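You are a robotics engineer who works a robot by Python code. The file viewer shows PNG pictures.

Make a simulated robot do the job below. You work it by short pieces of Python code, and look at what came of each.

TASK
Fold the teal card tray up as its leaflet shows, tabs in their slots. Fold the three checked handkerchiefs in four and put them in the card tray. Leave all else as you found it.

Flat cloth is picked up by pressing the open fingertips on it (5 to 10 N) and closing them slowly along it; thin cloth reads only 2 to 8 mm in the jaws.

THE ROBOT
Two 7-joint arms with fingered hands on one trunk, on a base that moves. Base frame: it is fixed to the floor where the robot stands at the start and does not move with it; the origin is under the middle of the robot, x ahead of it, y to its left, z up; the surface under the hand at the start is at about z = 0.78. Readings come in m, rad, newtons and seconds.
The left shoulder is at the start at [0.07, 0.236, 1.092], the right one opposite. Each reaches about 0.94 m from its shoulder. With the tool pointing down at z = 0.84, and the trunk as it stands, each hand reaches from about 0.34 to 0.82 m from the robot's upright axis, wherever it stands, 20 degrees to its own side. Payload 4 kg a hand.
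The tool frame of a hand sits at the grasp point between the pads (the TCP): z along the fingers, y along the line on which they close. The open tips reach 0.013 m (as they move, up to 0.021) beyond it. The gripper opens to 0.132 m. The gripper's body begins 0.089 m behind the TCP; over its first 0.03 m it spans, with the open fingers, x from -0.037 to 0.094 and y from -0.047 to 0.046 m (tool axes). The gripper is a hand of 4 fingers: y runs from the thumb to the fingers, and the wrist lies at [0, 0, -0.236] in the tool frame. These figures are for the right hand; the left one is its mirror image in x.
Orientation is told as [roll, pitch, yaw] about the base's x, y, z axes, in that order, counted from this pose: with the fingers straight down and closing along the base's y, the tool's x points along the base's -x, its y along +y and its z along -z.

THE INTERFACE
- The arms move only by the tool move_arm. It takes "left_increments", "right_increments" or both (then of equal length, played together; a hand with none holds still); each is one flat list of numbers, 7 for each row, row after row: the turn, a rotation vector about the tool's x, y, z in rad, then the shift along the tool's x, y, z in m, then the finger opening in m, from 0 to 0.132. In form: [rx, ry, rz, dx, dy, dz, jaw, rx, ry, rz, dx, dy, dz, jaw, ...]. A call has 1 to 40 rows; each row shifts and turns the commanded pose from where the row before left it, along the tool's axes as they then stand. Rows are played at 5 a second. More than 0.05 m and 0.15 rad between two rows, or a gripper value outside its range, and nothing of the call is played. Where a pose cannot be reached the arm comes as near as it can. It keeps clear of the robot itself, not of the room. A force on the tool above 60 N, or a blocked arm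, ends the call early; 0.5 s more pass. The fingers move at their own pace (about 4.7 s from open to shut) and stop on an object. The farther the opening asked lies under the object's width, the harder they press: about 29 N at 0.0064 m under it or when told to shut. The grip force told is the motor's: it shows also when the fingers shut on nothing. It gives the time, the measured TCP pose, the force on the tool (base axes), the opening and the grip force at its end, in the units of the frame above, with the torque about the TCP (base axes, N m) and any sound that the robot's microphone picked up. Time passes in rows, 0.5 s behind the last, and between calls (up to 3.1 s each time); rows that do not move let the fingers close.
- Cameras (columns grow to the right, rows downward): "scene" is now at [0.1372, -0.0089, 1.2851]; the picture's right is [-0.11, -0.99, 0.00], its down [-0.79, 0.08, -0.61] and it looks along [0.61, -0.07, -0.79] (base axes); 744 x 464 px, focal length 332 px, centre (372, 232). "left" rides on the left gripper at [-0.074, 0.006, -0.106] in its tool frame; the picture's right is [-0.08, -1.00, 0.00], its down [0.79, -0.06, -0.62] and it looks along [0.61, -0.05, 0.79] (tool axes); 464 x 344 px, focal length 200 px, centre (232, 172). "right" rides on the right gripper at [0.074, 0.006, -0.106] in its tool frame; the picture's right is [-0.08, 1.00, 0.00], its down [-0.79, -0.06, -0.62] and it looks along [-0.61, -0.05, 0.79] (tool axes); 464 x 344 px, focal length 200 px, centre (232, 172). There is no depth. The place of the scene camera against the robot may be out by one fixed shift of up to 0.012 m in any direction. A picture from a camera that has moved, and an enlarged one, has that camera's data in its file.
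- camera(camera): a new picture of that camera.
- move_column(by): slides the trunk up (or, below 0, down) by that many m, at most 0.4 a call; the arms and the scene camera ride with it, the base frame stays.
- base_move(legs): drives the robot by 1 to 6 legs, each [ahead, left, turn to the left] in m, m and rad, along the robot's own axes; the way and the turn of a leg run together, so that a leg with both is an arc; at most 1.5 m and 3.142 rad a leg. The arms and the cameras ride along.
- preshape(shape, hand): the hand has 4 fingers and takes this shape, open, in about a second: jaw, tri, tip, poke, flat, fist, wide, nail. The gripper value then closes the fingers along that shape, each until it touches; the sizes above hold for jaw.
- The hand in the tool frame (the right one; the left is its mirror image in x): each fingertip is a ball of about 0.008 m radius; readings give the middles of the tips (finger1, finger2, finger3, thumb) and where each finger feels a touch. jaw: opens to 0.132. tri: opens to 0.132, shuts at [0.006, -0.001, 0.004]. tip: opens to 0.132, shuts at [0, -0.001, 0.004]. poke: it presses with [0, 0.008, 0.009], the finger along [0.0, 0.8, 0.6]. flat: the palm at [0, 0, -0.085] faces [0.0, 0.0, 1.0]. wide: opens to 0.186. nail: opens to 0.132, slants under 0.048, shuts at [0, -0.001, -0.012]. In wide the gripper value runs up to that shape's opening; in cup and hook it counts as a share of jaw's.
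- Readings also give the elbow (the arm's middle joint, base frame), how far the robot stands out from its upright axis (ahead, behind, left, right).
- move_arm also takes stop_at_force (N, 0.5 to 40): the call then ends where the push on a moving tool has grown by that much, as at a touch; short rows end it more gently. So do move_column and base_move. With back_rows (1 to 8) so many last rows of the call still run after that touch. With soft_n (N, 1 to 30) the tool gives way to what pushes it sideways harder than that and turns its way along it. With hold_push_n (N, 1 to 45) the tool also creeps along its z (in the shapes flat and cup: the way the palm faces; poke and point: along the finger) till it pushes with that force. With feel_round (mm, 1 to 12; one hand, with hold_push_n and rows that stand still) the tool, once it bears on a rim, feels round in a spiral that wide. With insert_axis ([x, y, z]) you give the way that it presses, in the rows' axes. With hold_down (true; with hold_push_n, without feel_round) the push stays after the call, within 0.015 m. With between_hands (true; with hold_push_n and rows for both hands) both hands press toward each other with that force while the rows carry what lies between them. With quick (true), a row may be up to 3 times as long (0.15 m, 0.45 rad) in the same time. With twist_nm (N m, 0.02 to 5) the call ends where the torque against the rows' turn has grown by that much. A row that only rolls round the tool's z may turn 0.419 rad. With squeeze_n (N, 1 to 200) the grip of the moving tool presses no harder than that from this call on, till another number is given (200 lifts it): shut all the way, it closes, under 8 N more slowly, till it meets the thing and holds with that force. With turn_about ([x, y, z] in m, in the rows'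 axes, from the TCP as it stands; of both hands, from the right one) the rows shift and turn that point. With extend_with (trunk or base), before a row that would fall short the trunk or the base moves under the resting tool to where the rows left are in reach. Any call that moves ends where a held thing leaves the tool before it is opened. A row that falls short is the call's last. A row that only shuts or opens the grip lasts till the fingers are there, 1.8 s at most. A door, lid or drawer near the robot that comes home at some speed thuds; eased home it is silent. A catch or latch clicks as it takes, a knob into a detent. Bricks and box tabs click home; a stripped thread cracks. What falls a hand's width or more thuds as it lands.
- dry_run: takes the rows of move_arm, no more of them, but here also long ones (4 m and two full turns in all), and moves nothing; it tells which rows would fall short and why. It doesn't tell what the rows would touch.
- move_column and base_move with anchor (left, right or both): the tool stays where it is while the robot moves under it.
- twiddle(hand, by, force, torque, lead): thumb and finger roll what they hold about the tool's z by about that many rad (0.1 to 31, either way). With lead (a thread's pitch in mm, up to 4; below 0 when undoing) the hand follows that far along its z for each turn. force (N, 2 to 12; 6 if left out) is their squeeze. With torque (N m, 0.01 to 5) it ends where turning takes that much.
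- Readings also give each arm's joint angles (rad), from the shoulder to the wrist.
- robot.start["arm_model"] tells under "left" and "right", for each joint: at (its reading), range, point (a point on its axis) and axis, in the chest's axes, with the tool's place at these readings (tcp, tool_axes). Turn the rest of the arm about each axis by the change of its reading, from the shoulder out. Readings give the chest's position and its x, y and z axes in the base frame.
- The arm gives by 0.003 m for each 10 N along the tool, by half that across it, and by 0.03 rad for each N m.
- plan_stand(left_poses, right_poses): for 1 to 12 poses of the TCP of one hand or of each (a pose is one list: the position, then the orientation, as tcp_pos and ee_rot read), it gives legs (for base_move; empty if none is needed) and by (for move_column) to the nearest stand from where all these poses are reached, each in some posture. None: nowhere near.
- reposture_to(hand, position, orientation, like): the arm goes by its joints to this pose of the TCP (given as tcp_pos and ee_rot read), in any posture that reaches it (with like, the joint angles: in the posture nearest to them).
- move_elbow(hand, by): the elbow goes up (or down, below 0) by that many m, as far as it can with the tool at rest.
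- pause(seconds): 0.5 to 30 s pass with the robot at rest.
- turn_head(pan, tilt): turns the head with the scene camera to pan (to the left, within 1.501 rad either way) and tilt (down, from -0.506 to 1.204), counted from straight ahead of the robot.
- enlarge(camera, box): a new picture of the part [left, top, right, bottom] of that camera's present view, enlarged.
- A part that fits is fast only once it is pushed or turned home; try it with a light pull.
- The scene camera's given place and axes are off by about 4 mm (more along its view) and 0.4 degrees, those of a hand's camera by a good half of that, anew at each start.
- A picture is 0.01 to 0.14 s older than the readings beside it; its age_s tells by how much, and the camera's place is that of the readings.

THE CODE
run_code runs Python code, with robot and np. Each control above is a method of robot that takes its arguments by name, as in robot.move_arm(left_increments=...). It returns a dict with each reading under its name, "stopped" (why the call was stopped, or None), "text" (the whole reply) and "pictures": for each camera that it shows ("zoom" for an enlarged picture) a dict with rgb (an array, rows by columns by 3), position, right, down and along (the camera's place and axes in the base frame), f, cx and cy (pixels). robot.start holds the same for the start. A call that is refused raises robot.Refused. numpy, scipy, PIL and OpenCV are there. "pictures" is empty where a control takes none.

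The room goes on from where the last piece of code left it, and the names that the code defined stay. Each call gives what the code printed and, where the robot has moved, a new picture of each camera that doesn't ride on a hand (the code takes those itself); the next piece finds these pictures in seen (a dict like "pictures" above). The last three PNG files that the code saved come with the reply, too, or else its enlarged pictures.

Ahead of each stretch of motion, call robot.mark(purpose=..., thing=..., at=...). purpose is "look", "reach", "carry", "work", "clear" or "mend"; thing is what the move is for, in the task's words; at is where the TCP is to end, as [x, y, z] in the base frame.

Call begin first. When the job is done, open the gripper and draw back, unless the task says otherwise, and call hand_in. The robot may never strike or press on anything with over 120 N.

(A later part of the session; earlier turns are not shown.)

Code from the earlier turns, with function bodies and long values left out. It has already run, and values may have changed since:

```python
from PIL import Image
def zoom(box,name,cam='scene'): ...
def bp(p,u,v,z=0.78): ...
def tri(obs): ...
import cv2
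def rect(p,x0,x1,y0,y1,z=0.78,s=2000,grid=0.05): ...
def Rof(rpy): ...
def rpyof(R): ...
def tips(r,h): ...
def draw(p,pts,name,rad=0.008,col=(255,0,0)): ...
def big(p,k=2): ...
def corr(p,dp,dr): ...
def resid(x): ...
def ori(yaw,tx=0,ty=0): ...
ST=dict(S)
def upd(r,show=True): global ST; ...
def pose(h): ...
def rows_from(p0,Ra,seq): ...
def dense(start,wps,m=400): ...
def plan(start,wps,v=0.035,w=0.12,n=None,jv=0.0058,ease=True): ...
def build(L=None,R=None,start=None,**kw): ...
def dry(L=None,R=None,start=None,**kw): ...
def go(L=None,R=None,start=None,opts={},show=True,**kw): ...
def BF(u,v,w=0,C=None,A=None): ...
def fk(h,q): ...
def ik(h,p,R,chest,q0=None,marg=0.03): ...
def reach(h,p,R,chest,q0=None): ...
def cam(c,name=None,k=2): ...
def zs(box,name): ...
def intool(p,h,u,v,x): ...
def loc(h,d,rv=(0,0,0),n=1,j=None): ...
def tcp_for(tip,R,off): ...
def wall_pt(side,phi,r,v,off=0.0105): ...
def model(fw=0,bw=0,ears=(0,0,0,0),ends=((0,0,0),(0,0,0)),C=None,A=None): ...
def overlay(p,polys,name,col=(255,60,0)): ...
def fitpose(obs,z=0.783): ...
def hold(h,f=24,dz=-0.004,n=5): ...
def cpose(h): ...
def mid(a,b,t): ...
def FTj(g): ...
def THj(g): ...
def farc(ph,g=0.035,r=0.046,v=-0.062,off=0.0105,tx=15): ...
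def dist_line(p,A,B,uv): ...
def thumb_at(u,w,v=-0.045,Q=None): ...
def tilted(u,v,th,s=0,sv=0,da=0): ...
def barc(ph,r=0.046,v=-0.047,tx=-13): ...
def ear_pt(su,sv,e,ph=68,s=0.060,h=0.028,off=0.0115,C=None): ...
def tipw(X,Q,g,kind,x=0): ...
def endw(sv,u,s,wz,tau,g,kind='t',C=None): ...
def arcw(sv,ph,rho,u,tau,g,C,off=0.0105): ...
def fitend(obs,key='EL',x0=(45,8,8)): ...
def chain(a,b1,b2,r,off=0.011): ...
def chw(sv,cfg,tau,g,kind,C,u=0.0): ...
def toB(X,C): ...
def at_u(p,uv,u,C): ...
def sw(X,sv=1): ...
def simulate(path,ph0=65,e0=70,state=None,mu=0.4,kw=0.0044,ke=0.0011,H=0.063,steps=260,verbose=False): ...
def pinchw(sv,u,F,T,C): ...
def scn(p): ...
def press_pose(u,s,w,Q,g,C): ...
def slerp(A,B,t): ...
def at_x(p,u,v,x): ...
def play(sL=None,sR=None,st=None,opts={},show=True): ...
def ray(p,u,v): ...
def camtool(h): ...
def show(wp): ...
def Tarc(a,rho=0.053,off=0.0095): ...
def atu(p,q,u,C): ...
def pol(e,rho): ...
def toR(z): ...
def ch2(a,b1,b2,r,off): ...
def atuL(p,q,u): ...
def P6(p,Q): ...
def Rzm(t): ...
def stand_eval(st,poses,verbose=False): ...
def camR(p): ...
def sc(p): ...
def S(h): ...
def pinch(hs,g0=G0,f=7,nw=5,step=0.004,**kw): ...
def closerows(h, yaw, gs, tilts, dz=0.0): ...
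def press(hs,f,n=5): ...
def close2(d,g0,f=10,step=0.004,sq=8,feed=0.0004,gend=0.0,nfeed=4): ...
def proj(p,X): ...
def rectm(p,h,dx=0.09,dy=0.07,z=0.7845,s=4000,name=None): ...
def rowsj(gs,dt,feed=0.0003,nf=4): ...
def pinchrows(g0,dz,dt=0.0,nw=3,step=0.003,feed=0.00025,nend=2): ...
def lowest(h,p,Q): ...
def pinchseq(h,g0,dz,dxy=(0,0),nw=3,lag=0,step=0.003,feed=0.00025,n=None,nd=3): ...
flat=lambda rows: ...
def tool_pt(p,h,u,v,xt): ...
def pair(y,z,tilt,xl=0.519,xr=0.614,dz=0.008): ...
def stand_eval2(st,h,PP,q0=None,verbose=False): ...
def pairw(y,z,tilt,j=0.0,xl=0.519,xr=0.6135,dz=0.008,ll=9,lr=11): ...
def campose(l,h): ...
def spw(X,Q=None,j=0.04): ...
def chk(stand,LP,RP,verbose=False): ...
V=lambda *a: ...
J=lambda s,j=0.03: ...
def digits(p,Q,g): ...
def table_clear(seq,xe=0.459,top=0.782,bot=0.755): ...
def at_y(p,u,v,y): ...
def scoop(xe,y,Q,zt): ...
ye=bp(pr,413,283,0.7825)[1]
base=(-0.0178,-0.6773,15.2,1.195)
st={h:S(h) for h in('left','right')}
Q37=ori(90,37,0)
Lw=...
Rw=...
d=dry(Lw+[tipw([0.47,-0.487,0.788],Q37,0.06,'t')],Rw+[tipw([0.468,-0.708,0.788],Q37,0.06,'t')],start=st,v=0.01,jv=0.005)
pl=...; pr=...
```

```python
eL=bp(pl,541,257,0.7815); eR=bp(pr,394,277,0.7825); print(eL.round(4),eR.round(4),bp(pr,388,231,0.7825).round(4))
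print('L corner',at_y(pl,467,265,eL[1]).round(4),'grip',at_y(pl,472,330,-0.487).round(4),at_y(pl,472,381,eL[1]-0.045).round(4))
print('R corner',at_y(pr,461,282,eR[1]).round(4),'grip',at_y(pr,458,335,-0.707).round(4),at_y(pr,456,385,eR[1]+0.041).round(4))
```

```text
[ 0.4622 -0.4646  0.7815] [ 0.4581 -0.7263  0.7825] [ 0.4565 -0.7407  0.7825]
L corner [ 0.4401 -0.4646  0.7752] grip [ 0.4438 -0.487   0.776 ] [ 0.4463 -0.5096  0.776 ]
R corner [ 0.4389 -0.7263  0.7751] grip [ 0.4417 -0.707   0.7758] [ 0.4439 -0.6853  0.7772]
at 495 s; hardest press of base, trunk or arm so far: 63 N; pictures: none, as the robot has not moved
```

```python
st={h:S(h) for h in('left','right')}
def slidepinch(h,xe,y,Q,xt,zt):
    return [tipw([xt,y,zt],Q,0.021,'t'),tipw([xe+0.004,y,zt],Q,0.003,'t'),tipw([xe+0.002,y,zt+0.005],Q,0.0,'t')]
Lw=slidepinch('left',0.4622,-0.487,Q37,0.480,0.7902); Rw=slidepinch('right',0.4581,-0.707,Q37,0.4765,0.7903)
s_,sq=build(Lw,Rw,st,v=0.004,jv=0.004)
for h,xe in (('left',0.4622),('right',0.4581)): print(h,table_clear(sq[h],xe=xe,top=0.7815))
d=dry(Lw,Rw,start=st,v=0.004,jv=0.004)
if 'every row' in d['text']:
    robot.mark(purpose='reach',thing='white handkerchief',at=[float(x) for x in Lw[-1][0]])
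    r=go(Lw[:1],Rw[:1],start=st,v=0.005,jv=0.004)
    for h in('left','right'): print(h,tips(ST,h)[[1,3]].round(4))
    pl=cam('left','l.png'); pr=cam('right','r.png')
```

```text
left [('t', (-0.0042, 0)), ('f', (0.0006, 11)), ('td', (0.0132, 0)), ('fd', (0.0206, 11))]
right [('t', (-0.0037, 0)), ('f', (0.0001, 11)), ('td', (0.0137, 0)), ('fd', (0.0201, 11))]
18 rows: every row is in reach
left fingertips at the last pose, as now bent (base frame): [[0.367, -0.465, 0.741], [0.426, -0.488, 0.767], [0.37, -0.511, 0.741], [0.488, -0.487, 0.814]]
right fingertips at the last pose, as now bent (base frame): [[0.359, -0.731, 0.741], [0.422, -0.708, 0.766], [0.361, -0.685, 0.741], [0.483, -0.708, 0.814]]
t=497.9 stop=None
 l p=[ 0.4608 -0.4871  0.7829] rpy=[-36.8  -0.1  90.2] F=[-0.3, -1.2, 2.6] gap=0.0172 gf=1.8
 r p=[ 0.457  -0.7079  0.7826] rpy=[-37.2   0.3  90.1] F=[-1.3, -0.3, 2.3] gap=0.0153 gf=1.7
  | left_touch: [-, [-0.0021, 0.0053, 0.0102], -, -]
  | left joints allow a turn about the tool's z of: [2.793, -6.283]
  | right joints allow a turn about the tool's z of: [2.094, -4.014]
  | hardest press of base, trunk or arm so far: 63 N
  | stops so far: 1
left [[ 0.4551 -0.487   0.7764]
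 [ 0.4746 -0.487   0.791 ]]
right [[ 0.4511 -0.7082  0.7746]
 [ 0.471  -0.7078  0.7912]]
at 498 s; hardest press of base, trunk or arm so far: 63 N; pictures: scene, l.png, r.png
```

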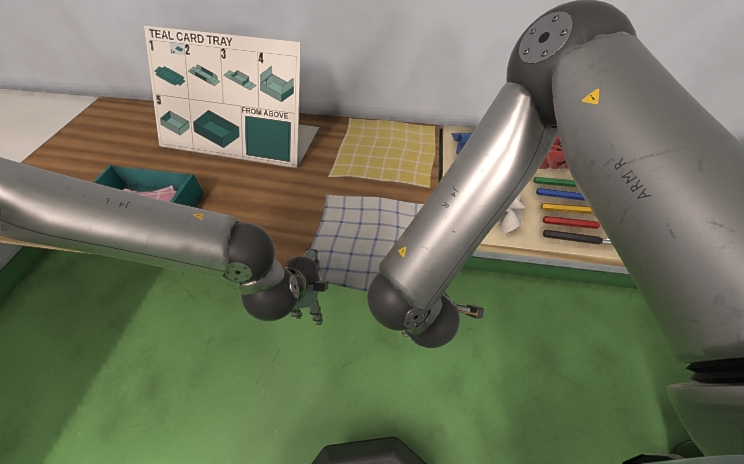

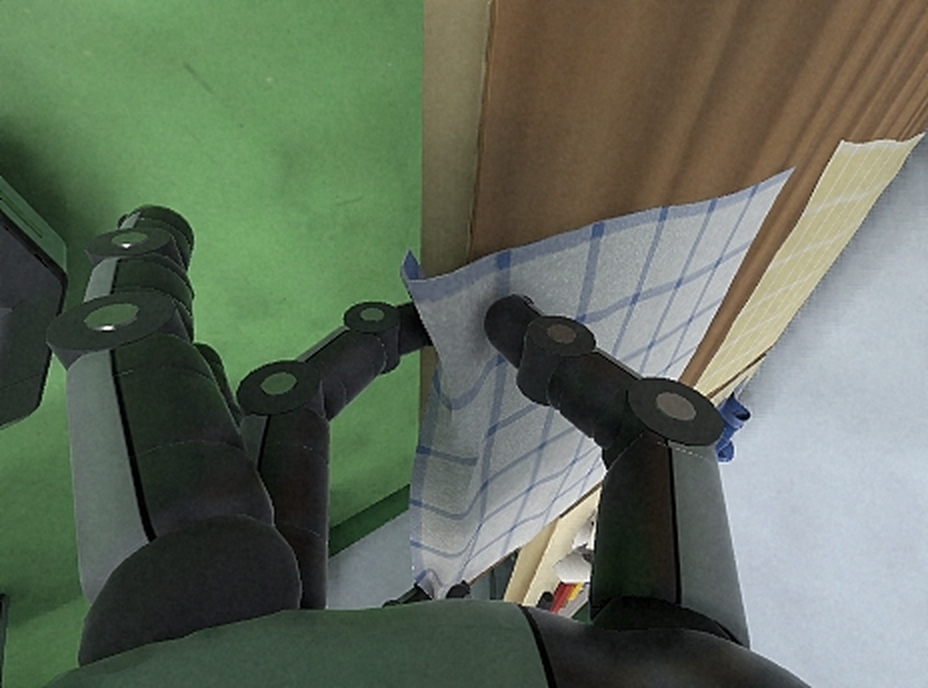

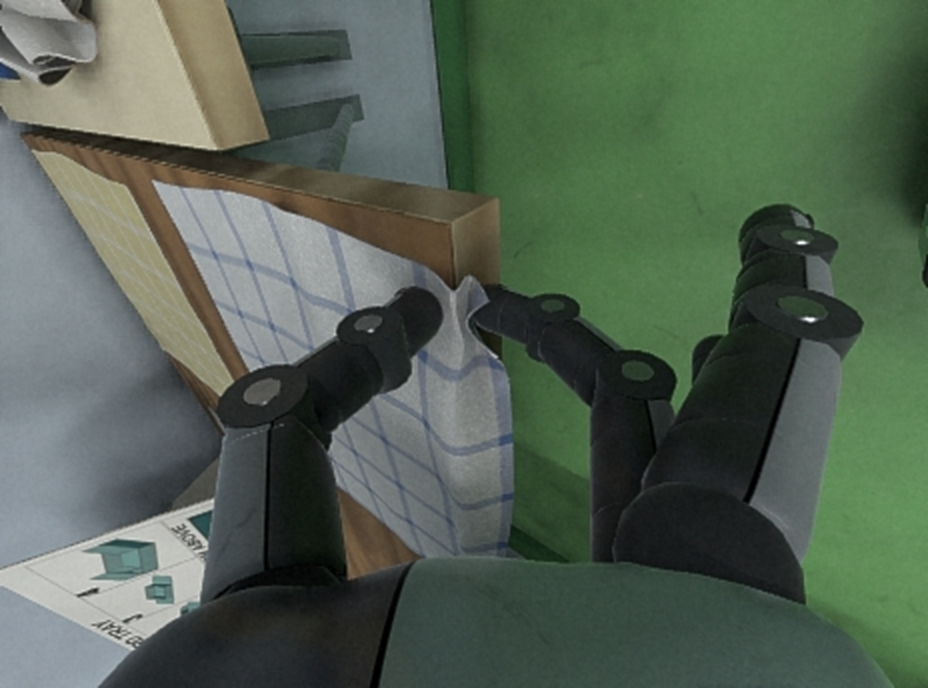

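```python
zl=zoom([185,110,285,210],'zl.png','left'); zr=zoom([190,110,290,210],'zr.png','right')
Image.fromarray(np.hstack([cv2.resize(zl['rgb'],None,fx=1.7,fy=1.7,interpolation=cv2.INTER_CUBIC),cv2.resize(zr['rgb'],None,fx=1.7,fy=1.7,interpolation=cv2.INTER_CUBIC)])).save('z.png')
print(ST['left_fingertips'],ST['right_fingertips'])
```

```text
[[-0.0239, 0.0856, -0.0003], [-0.0001, 0.0085, 0.0018], [0.0232, 0.0902, -0.0024], [-0.0001, -0.0159, 0.0018]] [[0.0236, 0.0871, 0.0002], [0.0002, 0.0095, 0.0028], [-0.0226, 0.0875, -0.0009], [0.0, -0.0163, 0.0016]]
at 498 s; hardest press of base, trunk or arm so far: 63 N; pictures: zl.png, zr.png, z.png
```

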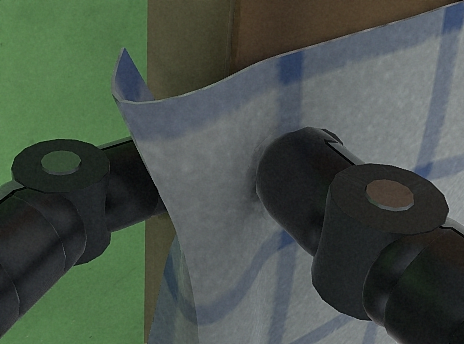

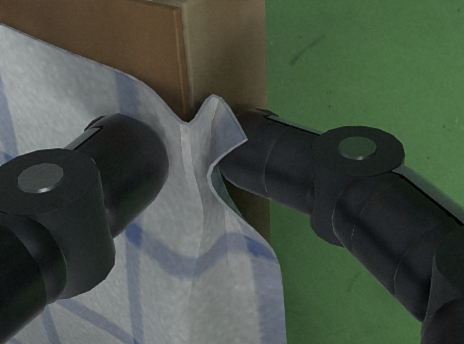

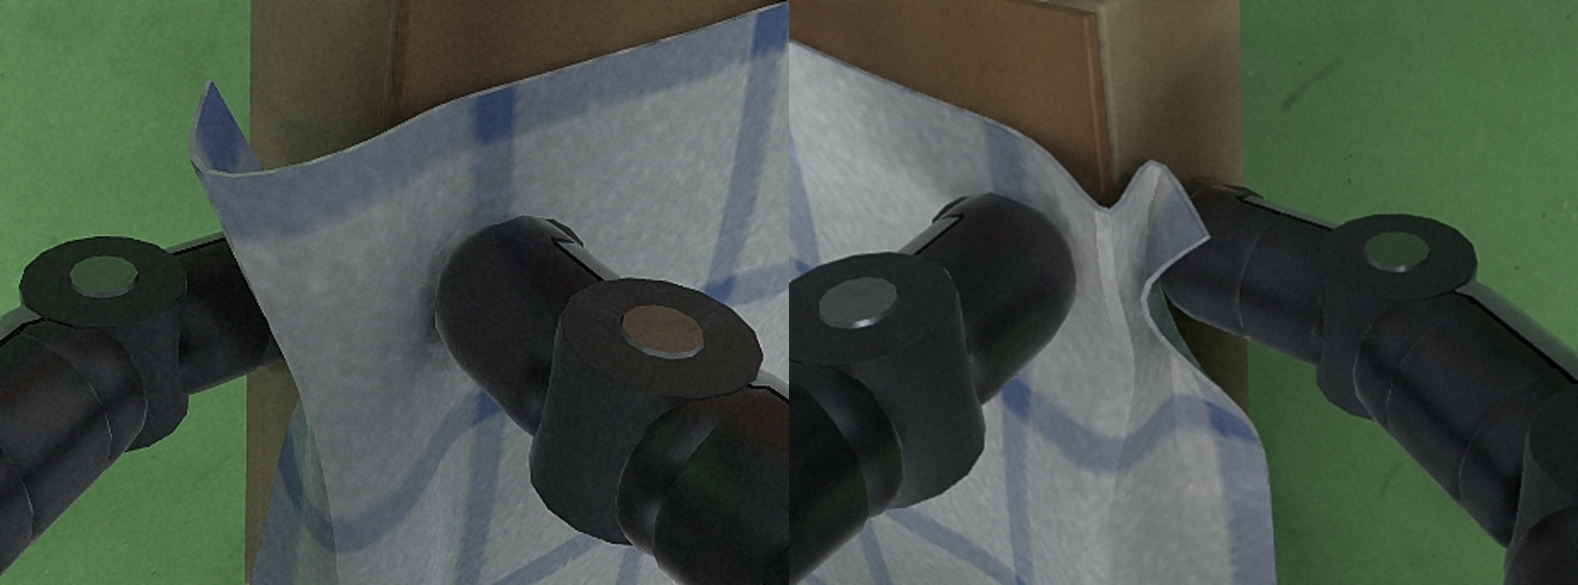

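```python
st={h:S(h) for h in('left','right')}
for h in st: st[h]=(st[h][0],st[h][1],0.010)
Lw=[tipw([0.4675,-0.487,0.7915],Q37,0.002,'t'),tipw([0.465,-0.487,0.799],Q37,0.0,'t'),tipw([0.470,-0.487,0.81],Q37,0.0,'t')]
Rw=[tipw([0.4635,-0.707,0.7915],Q37,0.002,'t'),tipw([0.461,-0.707,0.799],Q37,0.0,'t'),tipw([0.468,-0.707,0.81],Q37,0.0,'t')]
d=dry(Lw,Rw,start=st,v=0.004,jv=0.004)
if 'every row' in d['text']:
    r=go(Lw,Rw,start=st,v=0.004,jv=0.004)
    for h in('left','right'): print(h,ST[h+'_fingertips'])
    pl=cam('left','l.png'); pr=cam('right','r.png')
    zl=zoom([185,110,285,210],'zl.png','left'); zr=zoom([190,110,290,210],'zr.png','right')
    Image.fromarray(np.hstack([cv2.resize(zl['rgb'],None,fx=1.7,fy=1.7,interpolation=cv2.INTER_CUBIC),cv2.resize(zr['rgb'],None,fx=1.7,fy=1.7,interpolation=cv2.INTER_CUBIC)])).save('z.png')
    Image.fromarray(pl['rgb']).save('l.png');Image.fromarray(pr['rgb']).save('r.png')
```

```text
10 rows: every row is in reach
left fingertips at the last pose, as now bent (base frame): [[0.391, -0.464, 0.756], [0.454, -0.487, 0.798], [0.383, -0.51, 0.755], [0.474, -0.487, 0.816]]
right fingertips at the last pose, as now bent (base frame): [[0.384, -0.73, 0.756], [0.453, -0.708, 0.798], [0.386, -0.684, 0.756], [0.472, -0.708, 0.816]]
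t=500.6 stop=None
 l p=[ 0.4608 -0.4878  0.8079] rpy=[-36.8  -0.1  90.2] F=[0.4, -0.4, -0.1] gap=0.0058 gf=8.4
 r p=[ 0.4585 -0.7073  0.8076] rpy=[-37.    0.   89.7] F=[-0.4, 0.0, -0.7] gap=0.0080 gf=8.1
  | left joints allow a turn about the tool's z of: [2.967, -3.84]
  | right joints allow a turn about the tool's z of: [2.094, -4.014]
  | hardest press of base, trunk or arm so far: 63 N
  | stops so far: 1
left [[-0.0229, 0.0778, 0.0028], [0.0001, 0.0042, 0.0029], [0.0228, 0.078, 0.0051], [-0.0002, -0.0105, 0.0023]]
right [[0.0231, 0.0852, 0.001], [0.0002, 0.0042, 0.0031], [-0.0227, 0.0778, 0.0038], [-0.0001, -0.0127, 0.0016]]
at 501 s; hardest press of base, trunk or arm so far: 63 N; pictures: scene, z.png, l.png, r.png
```

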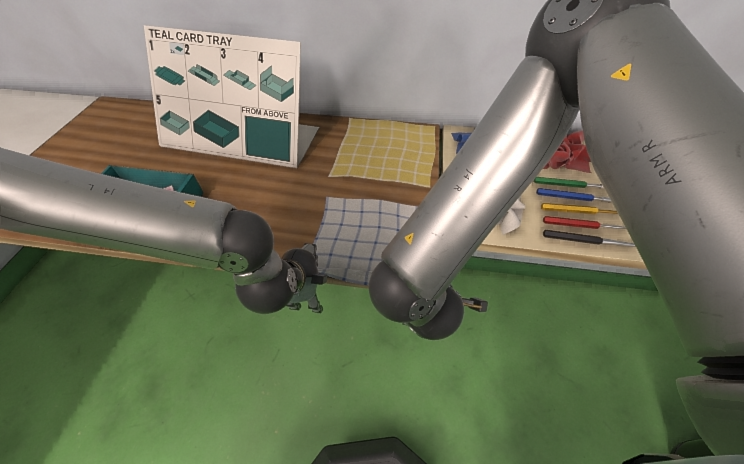

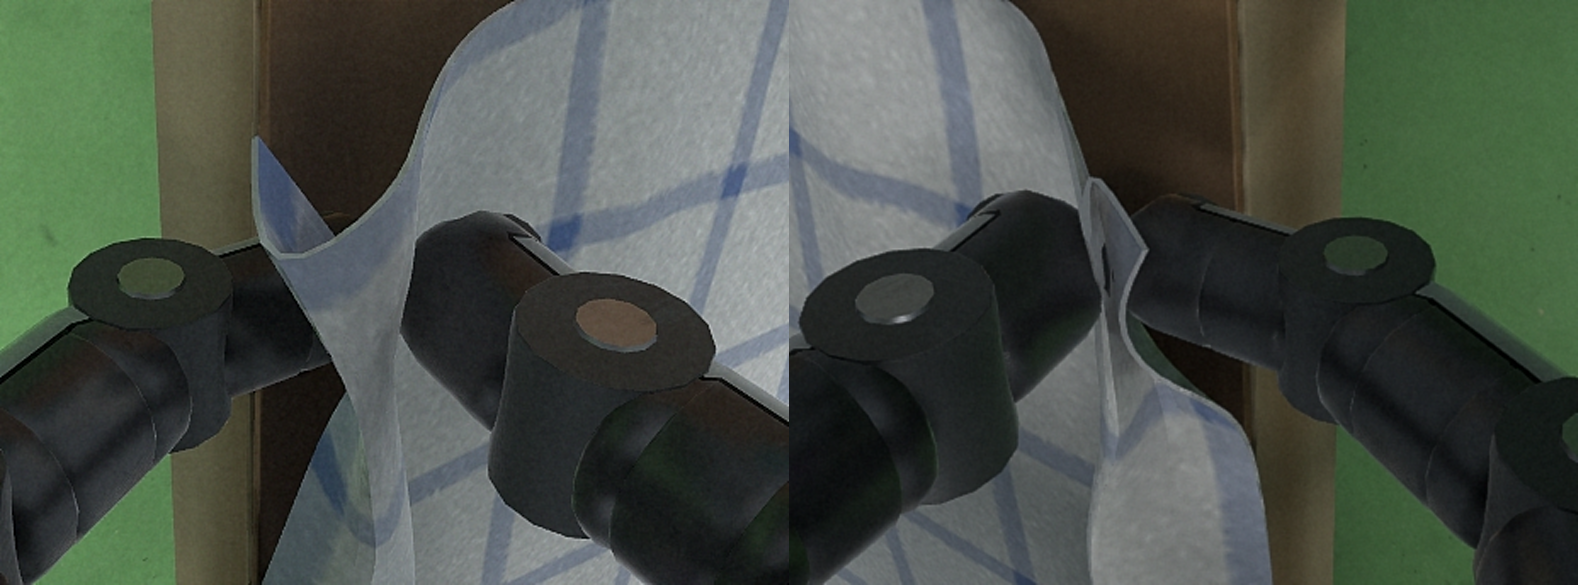

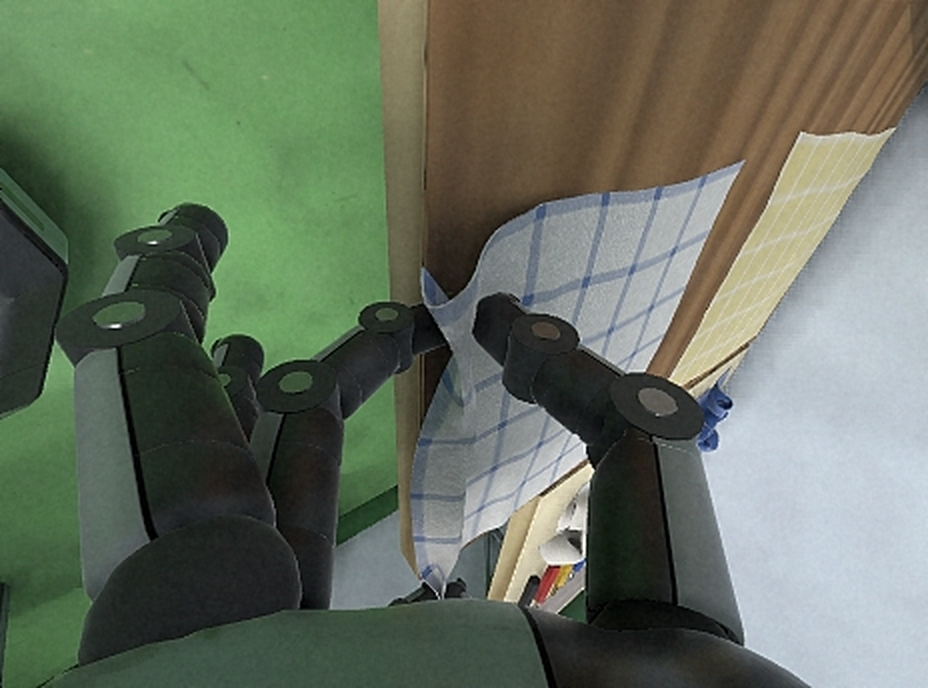

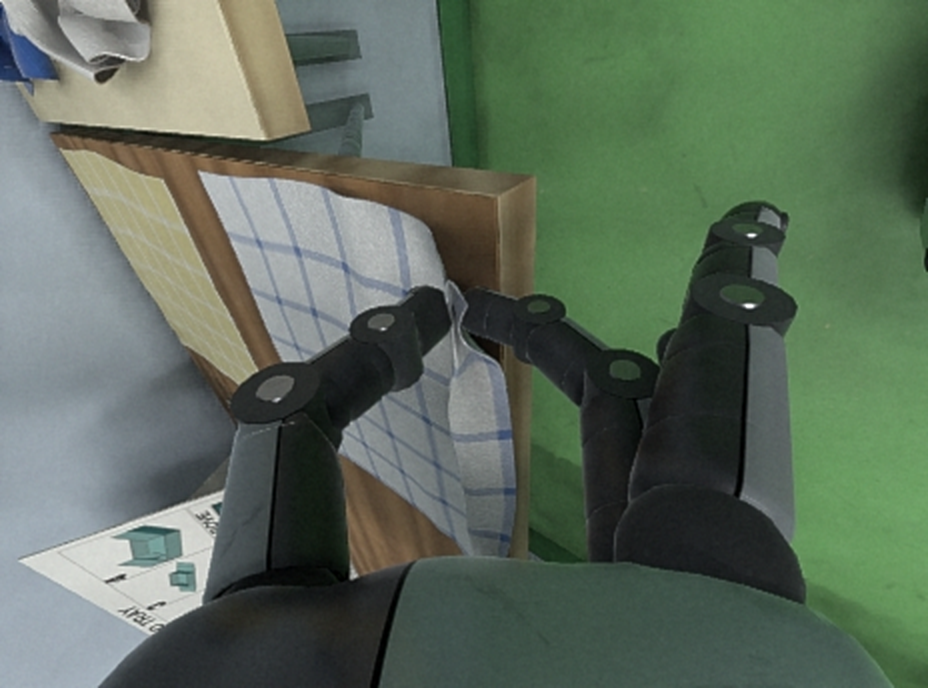

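```python
import inspect
p=cam('scene','a.png'); l=cam('left','b.png'); r=cam('right','c.png')
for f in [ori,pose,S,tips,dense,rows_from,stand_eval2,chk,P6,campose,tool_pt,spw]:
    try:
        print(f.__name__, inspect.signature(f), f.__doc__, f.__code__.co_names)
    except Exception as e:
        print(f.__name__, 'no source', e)
```

```text
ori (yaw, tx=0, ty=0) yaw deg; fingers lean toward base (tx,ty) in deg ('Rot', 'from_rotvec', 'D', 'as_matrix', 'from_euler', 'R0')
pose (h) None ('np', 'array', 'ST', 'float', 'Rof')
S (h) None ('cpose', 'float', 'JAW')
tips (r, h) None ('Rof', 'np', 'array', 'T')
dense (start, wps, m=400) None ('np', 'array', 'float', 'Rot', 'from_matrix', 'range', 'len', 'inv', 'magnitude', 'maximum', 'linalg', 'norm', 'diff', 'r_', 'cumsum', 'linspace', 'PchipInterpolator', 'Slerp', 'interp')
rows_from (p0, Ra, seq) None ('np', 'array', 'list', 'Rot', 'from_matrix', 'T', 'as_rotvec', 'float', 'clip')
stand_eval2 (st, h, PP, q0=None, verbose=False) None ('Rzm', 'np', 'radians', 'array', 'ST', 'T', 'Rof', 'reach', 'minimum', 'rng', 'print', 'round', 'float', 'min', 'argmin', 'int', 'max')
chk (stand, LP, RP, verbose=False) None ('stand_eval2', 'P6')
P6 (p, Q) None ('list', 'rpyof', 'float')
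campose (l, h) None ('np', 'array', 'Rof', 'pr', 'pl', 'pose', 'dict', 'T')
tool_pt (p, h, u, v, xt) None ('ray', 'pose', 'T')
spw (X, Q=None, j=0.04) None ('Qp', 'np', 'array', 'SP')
at 501 s; hardest press of base, trunk or arm so far: 63 N; pictures: a.png, b.png, c.png
```

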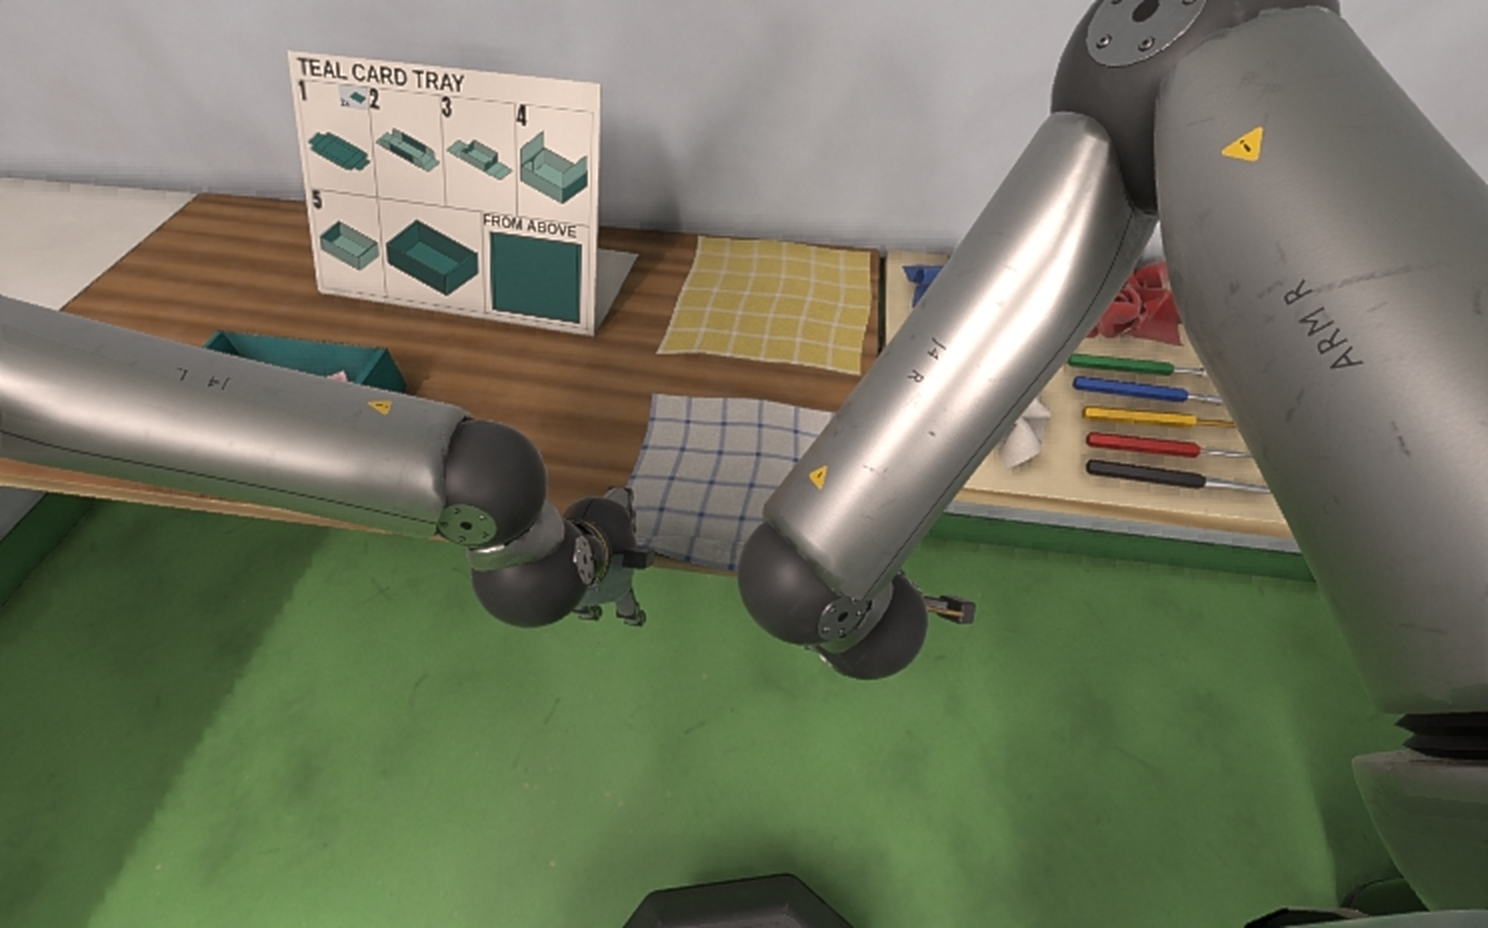

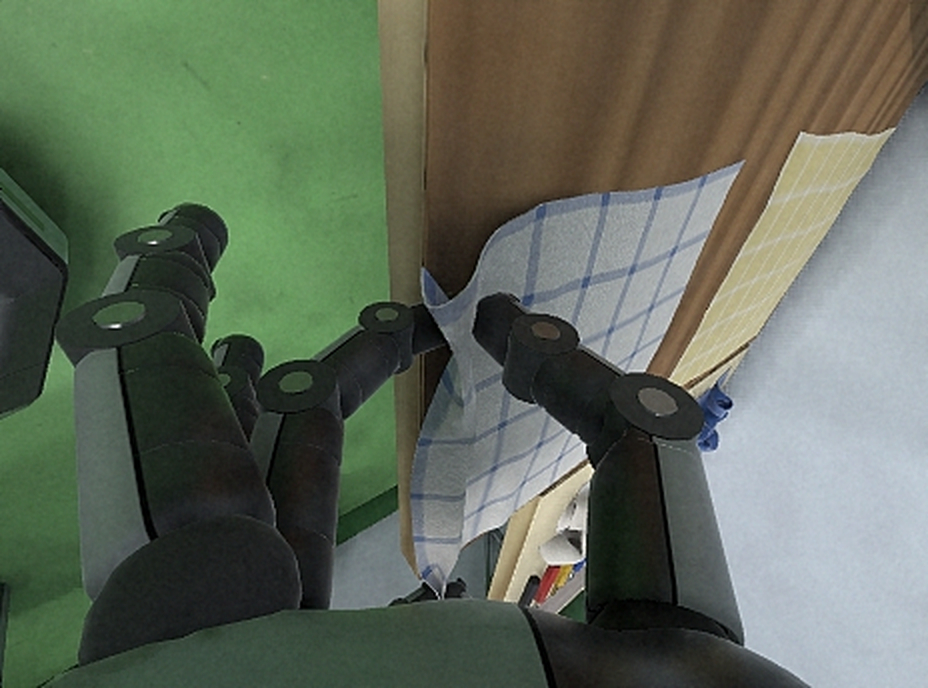

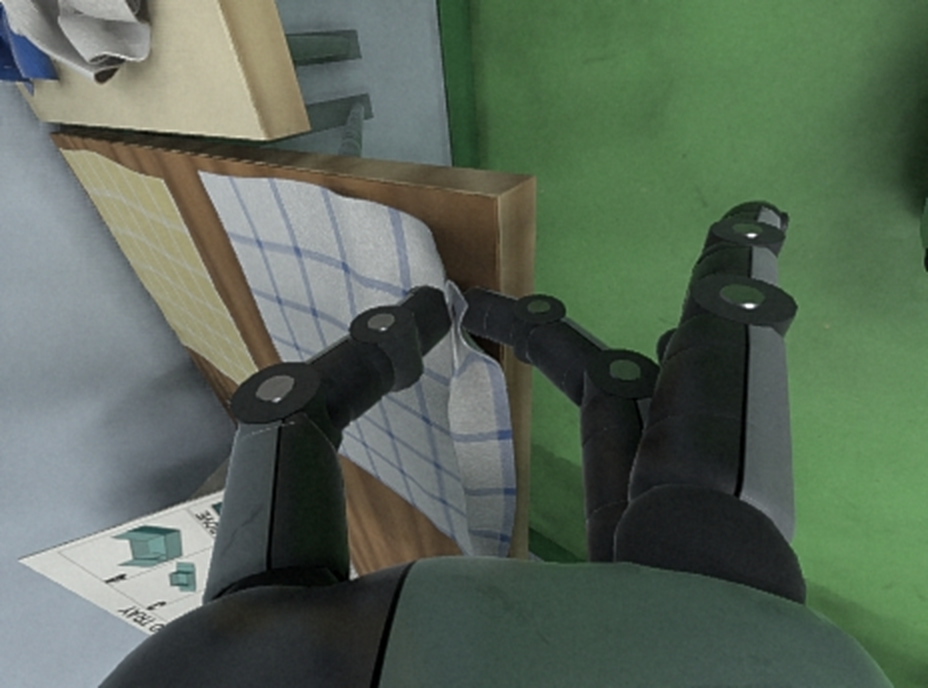

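```python
print(bp(p,652,394,0.783),bp(p,830,413,0.783))
print(bp(r,200,172,0.783),bp(l,745,160,0.783))
def prw(cx,cy,z,yaw,tilt=0,sp=0.22,j=0.0,lean=0):
    # pair centred at (cx,cy); thumbs point along u; tilt>0: tool z toward thumbs' side
    a=np.radians(yaw-90); u=np.array([np.cos(a),np.sin(a)]); n=np.array([-np.sin(a),np.cos(a)])
    tl=tilt*u-lean*n; tr=tilt*u+lean*n
    return (np.array([cx+n[0]*sp/2,cy+n[1]*sp/2,z]),ori(yaw,tl[0],tl[1]),j),(np.array([cx-n[0]*sp/2,cy-n[1]*sp/2,z]),ori(yaw,tr[0],tr[1]),j)
def split(W): return [w[0] for w in W],[w[1] for w in W]
W=[prw(0.463,-0.5975,0.85,90,27),prw(0.49,-0.5975,0.94,90,12),prw(0.54,-0.595,1.04,92,3),prw(0.565,-0.59,1.075,115,0),prw(0.57,-0.58,1.08,150,0),prw(0.57,-0.57,1.075,180,0)]
Lw,Rw=split(W)
st={h:S(h) for h in('left','right')}
dry(Lw,Rw,start=st)
W2=W+[prw(0.57,-0.60,1.02,180,0),prw(0.57,-0.68,0.94,180,0),prw(0.57,-0.71,0.91,180,0),prw(0.57,-0.65,0.87,180,-8),prw(0.57,-0.585,0.80,180,-12)]
Lw,Rw=split(W2); dry(Lw,Rw,start=st)
```

```text
[ 0.6857 -0.4556  0.783 ] [ 0.6888 -0.6799  0.783 ]
[ 0.6802 -0.7258  0.783 ] [ 0.6949 -0.4643  0.783 ]
23 rows: right hand would fall short: row 20, 21, 22, 23 (row 20: joint 3 at its end (1 is at the shoulder); short by 0.012 m and 0.087 rad; another posture of the arm reaches the last pose; with extend_with the robot looks for a place from which the rows are in reach)
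left fingertips at the last pose, as now bent (base frame): [[0.435, -0.647, 1.073], [0.458, -0.574, 1.072], [0.481, -0.647, 1.072], [0.458, -0.558, 1.073]]
right fingertips at the last pose, as now bent (base frame): [[0.702, -0.655, 1.074], [0.679, -0.575, 1.072], [0.656, -0.648, 1.071], [0.679, -0.558, 1.073]]
34 rows: right hand would fall short: row 19, 20, 21, 33, 34 (row 19: joint 3 at its end (1 is at the shoulder); short by 0.012 m and 0.07 rad; another posture of the arm reaches the last pose; with extend_with the robot looks for a place from which the rows are in reach)
left fingertips at the last pose, as now bent (base frame): [[0.435, -0.661, 0.814], [0.459, -0.59, 0.798], [0.481, -0.662, 0.813], [0.459, -0.574, 0.796]]
right fingertips at the last pose, as now bent (base frame): [[0.702, -0.669, 0.817], [0.679, -0.591, 0.798], [0.656, -0.662, 0.812], [0.679, -0.574, 0.796]]
at 501 s; hardest press of base, trunk or arm so far: 63 N; pictures: scene
```

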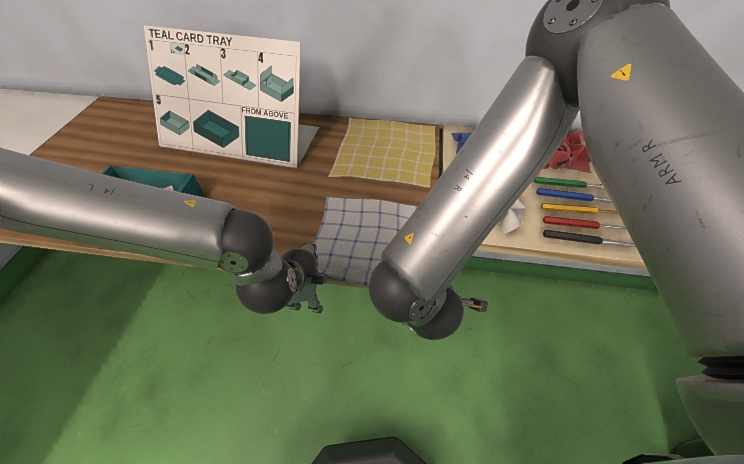

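```python
def prw(cx,cy,z,yaw,tilt=0,sp=0.22,j=0.0,ll=0,lr=0,dz=0):
    # pair centred at (cx,cy); thumbs point along u; tilt>0: tool z toward thumbs' side; ll/lr>0: wrist leans outward
    a=np.radians(yaw-90); u=np.array([np.cos(a),np.sin(a)]); n=np.array([-np.sin(a),np.cos(a)])
    tl=tilt*u-ll*n; tr=tilt*u+lr*n
    return (np.array([cx+n[0]*sp/2,cy+n[1]*sp/2,z+dz/2]),ori(yaw,tl[0],tl[1]),j),(np.array([cx-n[0]*sp/2,cy-n[1]*sp/2,z-dz/2]),ori(yaw,tr[0],tr[1]),j)
print(ori(180,0,12)@[0,0,1], ori(180,0,12)@[0,-1,0], ori(180,0,12)@[0,0.08,0])
for lr in (-8,-14):
  for tl in (-12,0):
    W=[prw(0.463,-0.5975,0.85,90,27),prw(0.49,-0.5975,0.94,90,12),prw(0.53,-0.595,1.03,92,3),prw(0.555,-0.595,1.055,115,0,lr=lr/3),prw(0.57,-0.59,1.06,150,0,lr=lr*.7),prw(0.57,-0.58,1.055,180,0,lr=lr)]
    W2=W+[prw(0.57,-0.61,1.0,180,0,lr=lr),prw(0.57,-0.68,0.93,180,0,lr=lr),prw(0.57,-0.71,0.90,180,0,lr=lr),prw(0.57,-0.65,0.86,180,tl*.7,lr=lr),prw(0.57,-0.585,0.80,180,tl,lr=lr)]
    print(lr,tl); Lw,Rw=split(W2); _=dry(Lw,Rw,start=st)
```

```text
[ 0.      0.2079 -0.9781] [0.     0.9781 0.2079] [-0.     -0.0783 -0.0166]
-8 -12
33 rows: every row is in reach
left fingertips at the last pose, as now bent (base frame): [[0.435, -0.661, 0.814], [0.459, -0.59, 0.799], [0.481, -0.662, 0.813], [0.459, -0.574, 0.796]]
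right fingertips at the last pose, as now bent (base frame): [[0.701, -0.668, 0.82], [0.68, -0.591, 0.798], [0.656, -0.663, 0.809], [0.68, -0.574, 0.796]]
-8 0
33 rows: every row is in reach
left fingertips at the last pose, as now bent (base frame): [[0.435, -0.662, 0.798], [0.459, -0.59, 0.798], [0.481, -0.663, 0.797], [0.459, -0.574, 0.799]]
right fingertips at the last pose, as now bent (base frame): [[0.702, -0.67, 0.802], [0.68, -0.59, 0.797], [0.657, -0.663, 0.793], [0.68, -0.573, 0.798]]
-14 -12
33 rows: every row is in reach
left fingertips at the last pose, as now bent (base frame): [[0.435, -0.661, 0.814], [0.459, -0.59, 0.799], [0.481, -0.662, 0.813], [0.459, -0.574, 0.796]]
right fingertips at the last pose, as now bent (base frame): [[0.7, -0.668, 0.822], [0.68, -0.591, 0.798], [0.656, -0.663, 0.807], [0.68, -0.574, 0.795]]
-14 0
33 rows: every row is in reach
left fingertips at the last pose, as now bent (base frame): [[0.435, -0.662, 0.798], [0.459, -0.59, 0.798], [0.481, -0.663, 0.797], [0.459, -0.574, 0.799]]
right fingertips at the last pose, as now bent (base frame): [[0.702, -0.67, 0.805], [0.68, -0.59, 0.797], [0.658, -0.663, 0.791], [0.68, -0.573, 0.798]]
at 501 s; hardest press of base, trunk or arm so far: 63 N; pictures: scene
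```

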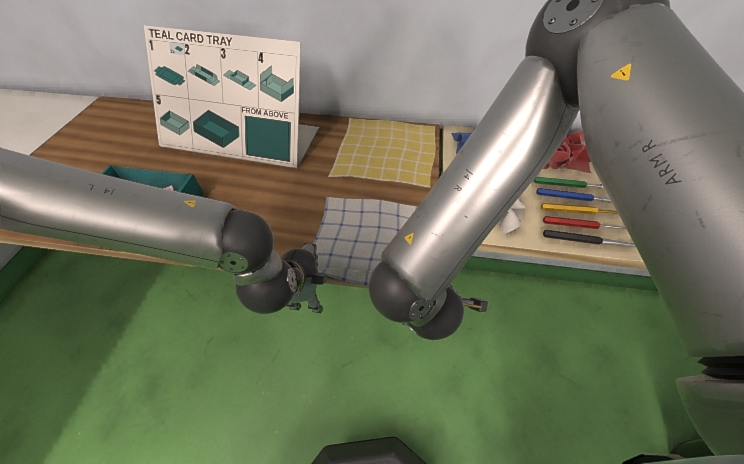

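```python
lr=-8
W=[prw(0.463,-0.5975,0.85,90,27),prw(0.49,-0.5975,0.94,90,12),prw(0.53,-0.595,1.03,92,3),prw(0.555,-0.595,1.055,115,0,lr=lr/3),prw(0.57,-0.59,1.06,150,0,lr=lr*.7),prw(0.57,-0.58,1.055,180,0,lr=lr)]
Lw,Rw=split(W); st={h:S(h) for h in('left','right')}
d=dry(Lw,Rw,start=st,v=0.025,w=0.1)
_,sq=build(Lw,Rw,st,v=0.025,w=0.1)
print([round(float(np.linalg.norm(a[0]-b[0])),3) for a,b in zip(sq['left'],sq['right'])])
print(table_clear(sq['left'][:8]),table_clear(sq['right'][:8]))
if 'every row' in d['text']:
    robot.mark(purpose='carry',thing='white checked handkerchief',at=[0.46,-0.58,1.055])
    r=go(Lw,Rw,start=st,v=0.025,w=0.1)
    p=cam('scene','a.png'); l=cam('left','b.png'); r_=cam('right','c.png')
```

```text
27 rows: every row is in reach
left fingertips at the last pose, as now bent (base frame): [[0.435, -0.657, 1.052], [0.458, -0.584, 1.052], [0.481, -0.657, 1.051], [0.458, -0.568, 1.053]]
right fingertips at the last pose, as now bent (base frame): [[0.702, -0.665, 1.057], [0.68, -0.585, 1.052], [0.657, -0.658, 1.048], [0.68, -0.568, 1.053]]
[0.22, 0.22, 0.22, 0.22, 0.22, 0.22, 0.22, 0.22, 0.22, 0.22, 0.22, 0.218, 0.218, 0.219, 0.22, 0.22, 0.22, 0.221, 0.221, 0.221, 0.22, 0.218, 0.218, 0.218, 0.219, 0.219, 0.22]
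[('f', (0.0153, 0)), ('t', (0.0258, 0)), ('fd', (0.0264, 0)), ('td', (0.0469, 0))] [('f', (0.0151, 0)), ('t', (0.0254, 0)), ('fd', (0.0272, 0)), ('td', (0.0466, 0))]
t=507.2 stop=None
 l p=[ 0.4585 -0.579   1.0556] rpy=[  0.1   0.1 179.7] F=[0.7, -0.5, 0.5] gap=0.0044 gf=8.1
 r p=[ 0.6793 -0.5797  1.0551] rpy=[  -0.1    7.9 -179.8] F=[-0.4, 0.1, -0.6] gap=0.0079 gf=8.1
  | left joints allow a turn about the tool's z of: [4.712, -1.745]
  | right joints allow a turn about the tool's z of: [5.061, -1.222]
  | hardest press of base, trunk or arm so far: 63 N
  | stops so far: 1
at 508 s; hardest press of base, trunk or arm so far: 63 N; pictures: scene, a.png, b.png, c.png
```

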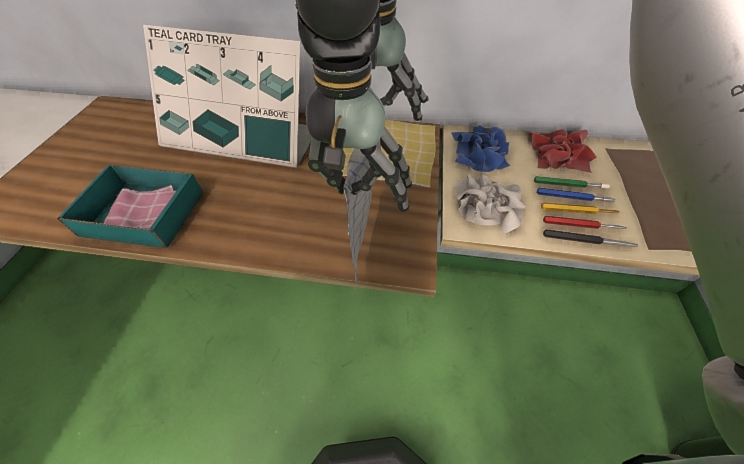

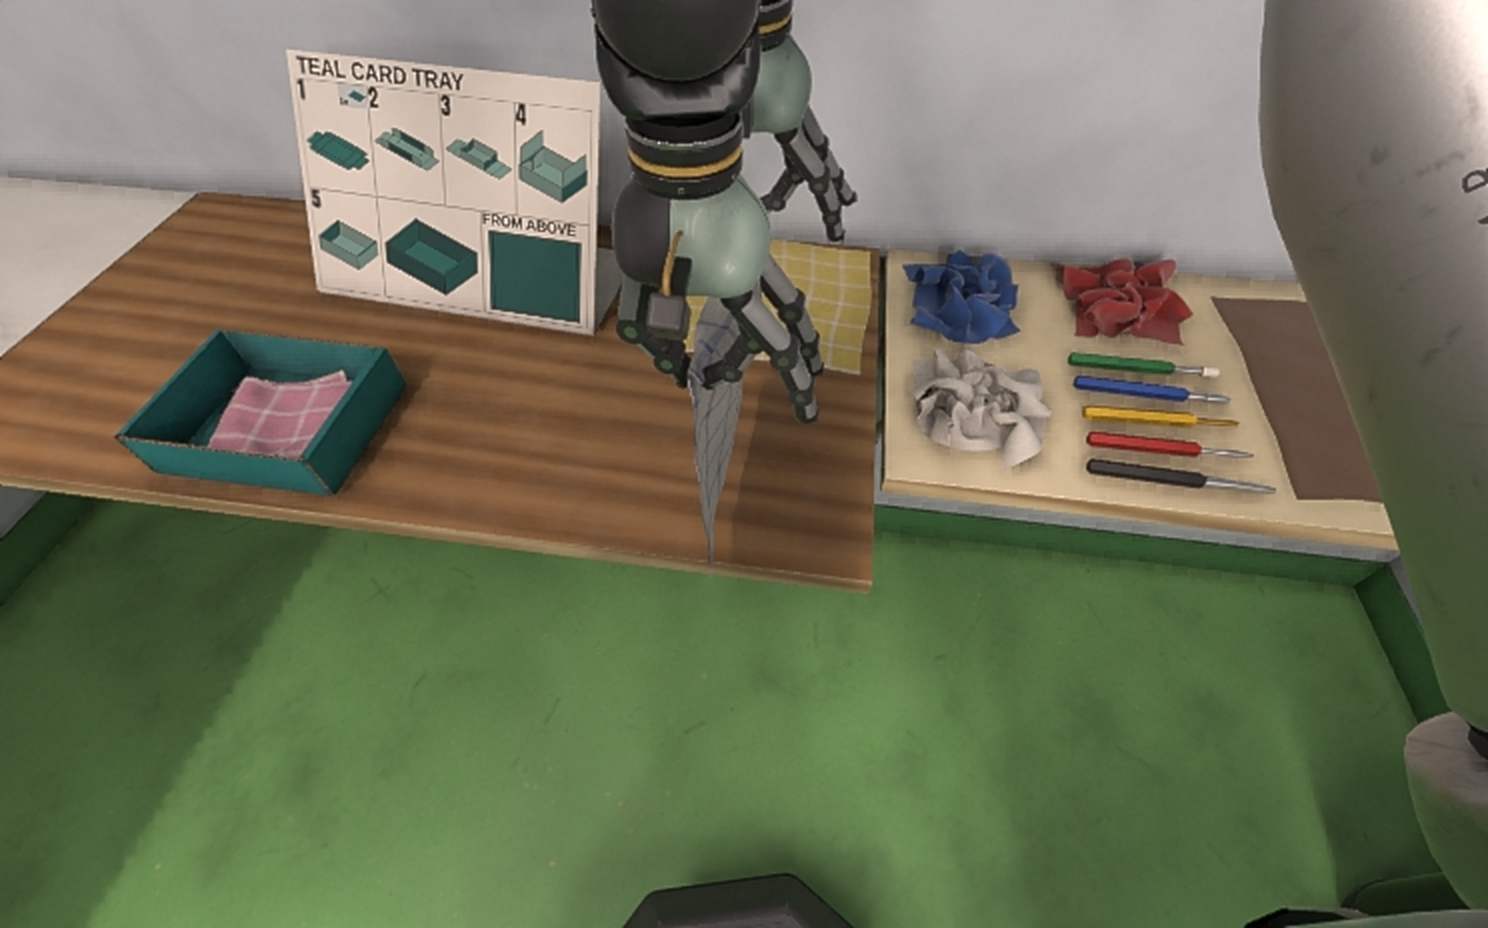

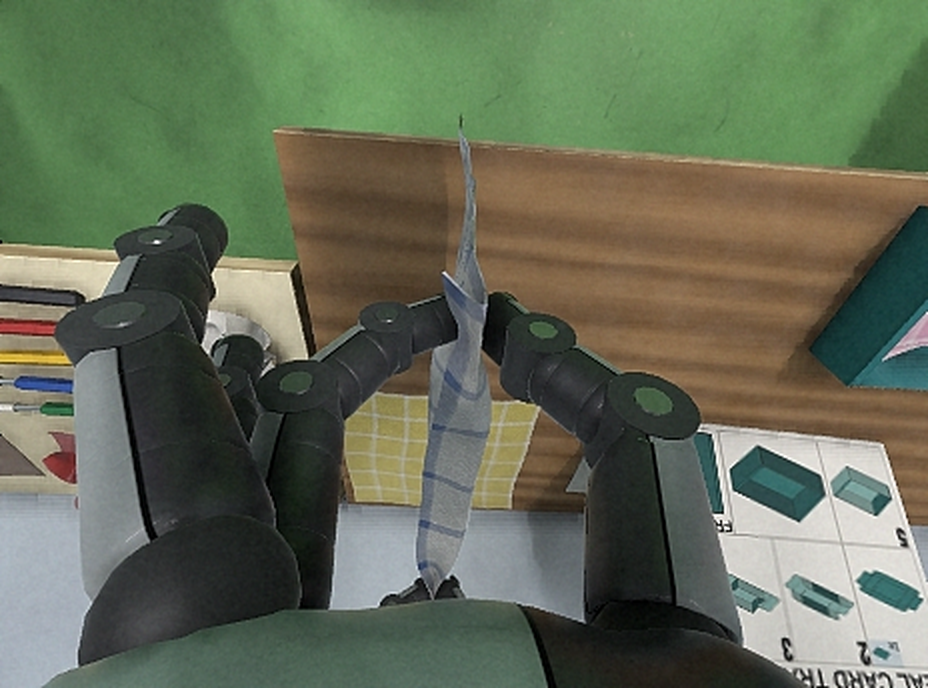

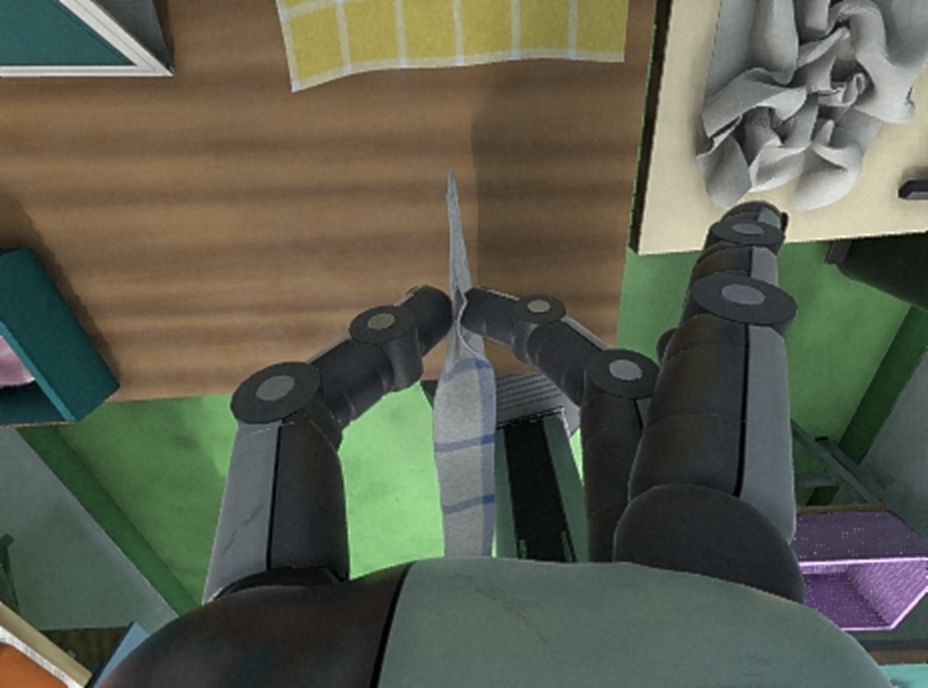

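```python
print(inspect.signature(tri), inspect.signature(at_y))
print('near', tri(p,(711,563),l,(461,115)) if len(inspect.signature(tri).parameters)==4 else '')
for y in (-0.575,-0.58,-0.585): print(at_y(p,711,563,y), at_y(r_,451,171,y))
for z in (0.80,0.81,0.82): print(z,bp(p,711,563,z),bp(l,461,115,z),bp(r_,451,171,z))
# table edge from L cam and scene
print(bp(l,400,139,0.7815),bp(l,700,159,0.7815),bp(l,275,131,0.7815),bp(p,600,549,0.7815),bp(p,868,580,0.7815))
z1=zoom([150,60,330,260],'a.png','left'); z2=zoom([160,70,330,270],'b.png','right')
```

```text
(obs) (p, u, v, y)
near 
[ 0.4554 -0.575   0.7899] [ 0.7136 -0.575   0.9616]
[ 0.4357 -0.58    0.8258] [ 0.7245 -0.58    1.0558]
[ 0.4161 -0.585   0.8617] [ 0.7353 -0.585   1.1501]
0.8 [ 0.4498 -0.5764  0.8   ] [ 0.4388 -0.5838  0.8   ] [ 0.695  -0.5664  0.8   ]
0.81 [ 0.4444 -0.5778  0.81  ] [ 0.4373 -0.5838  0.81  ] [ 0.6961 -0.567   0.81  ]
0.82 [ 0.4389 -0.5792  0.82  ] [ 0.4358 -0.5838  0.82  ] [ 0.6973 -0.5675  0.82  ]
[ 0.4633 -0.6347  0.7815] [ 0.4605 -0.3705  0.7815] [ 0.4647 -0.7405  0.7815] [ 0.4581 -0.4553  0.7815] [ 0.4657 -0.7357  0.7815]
at 508 s; hardest press of base, trunk or arm so far: 63 N; pictures: a.png, b.png
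```

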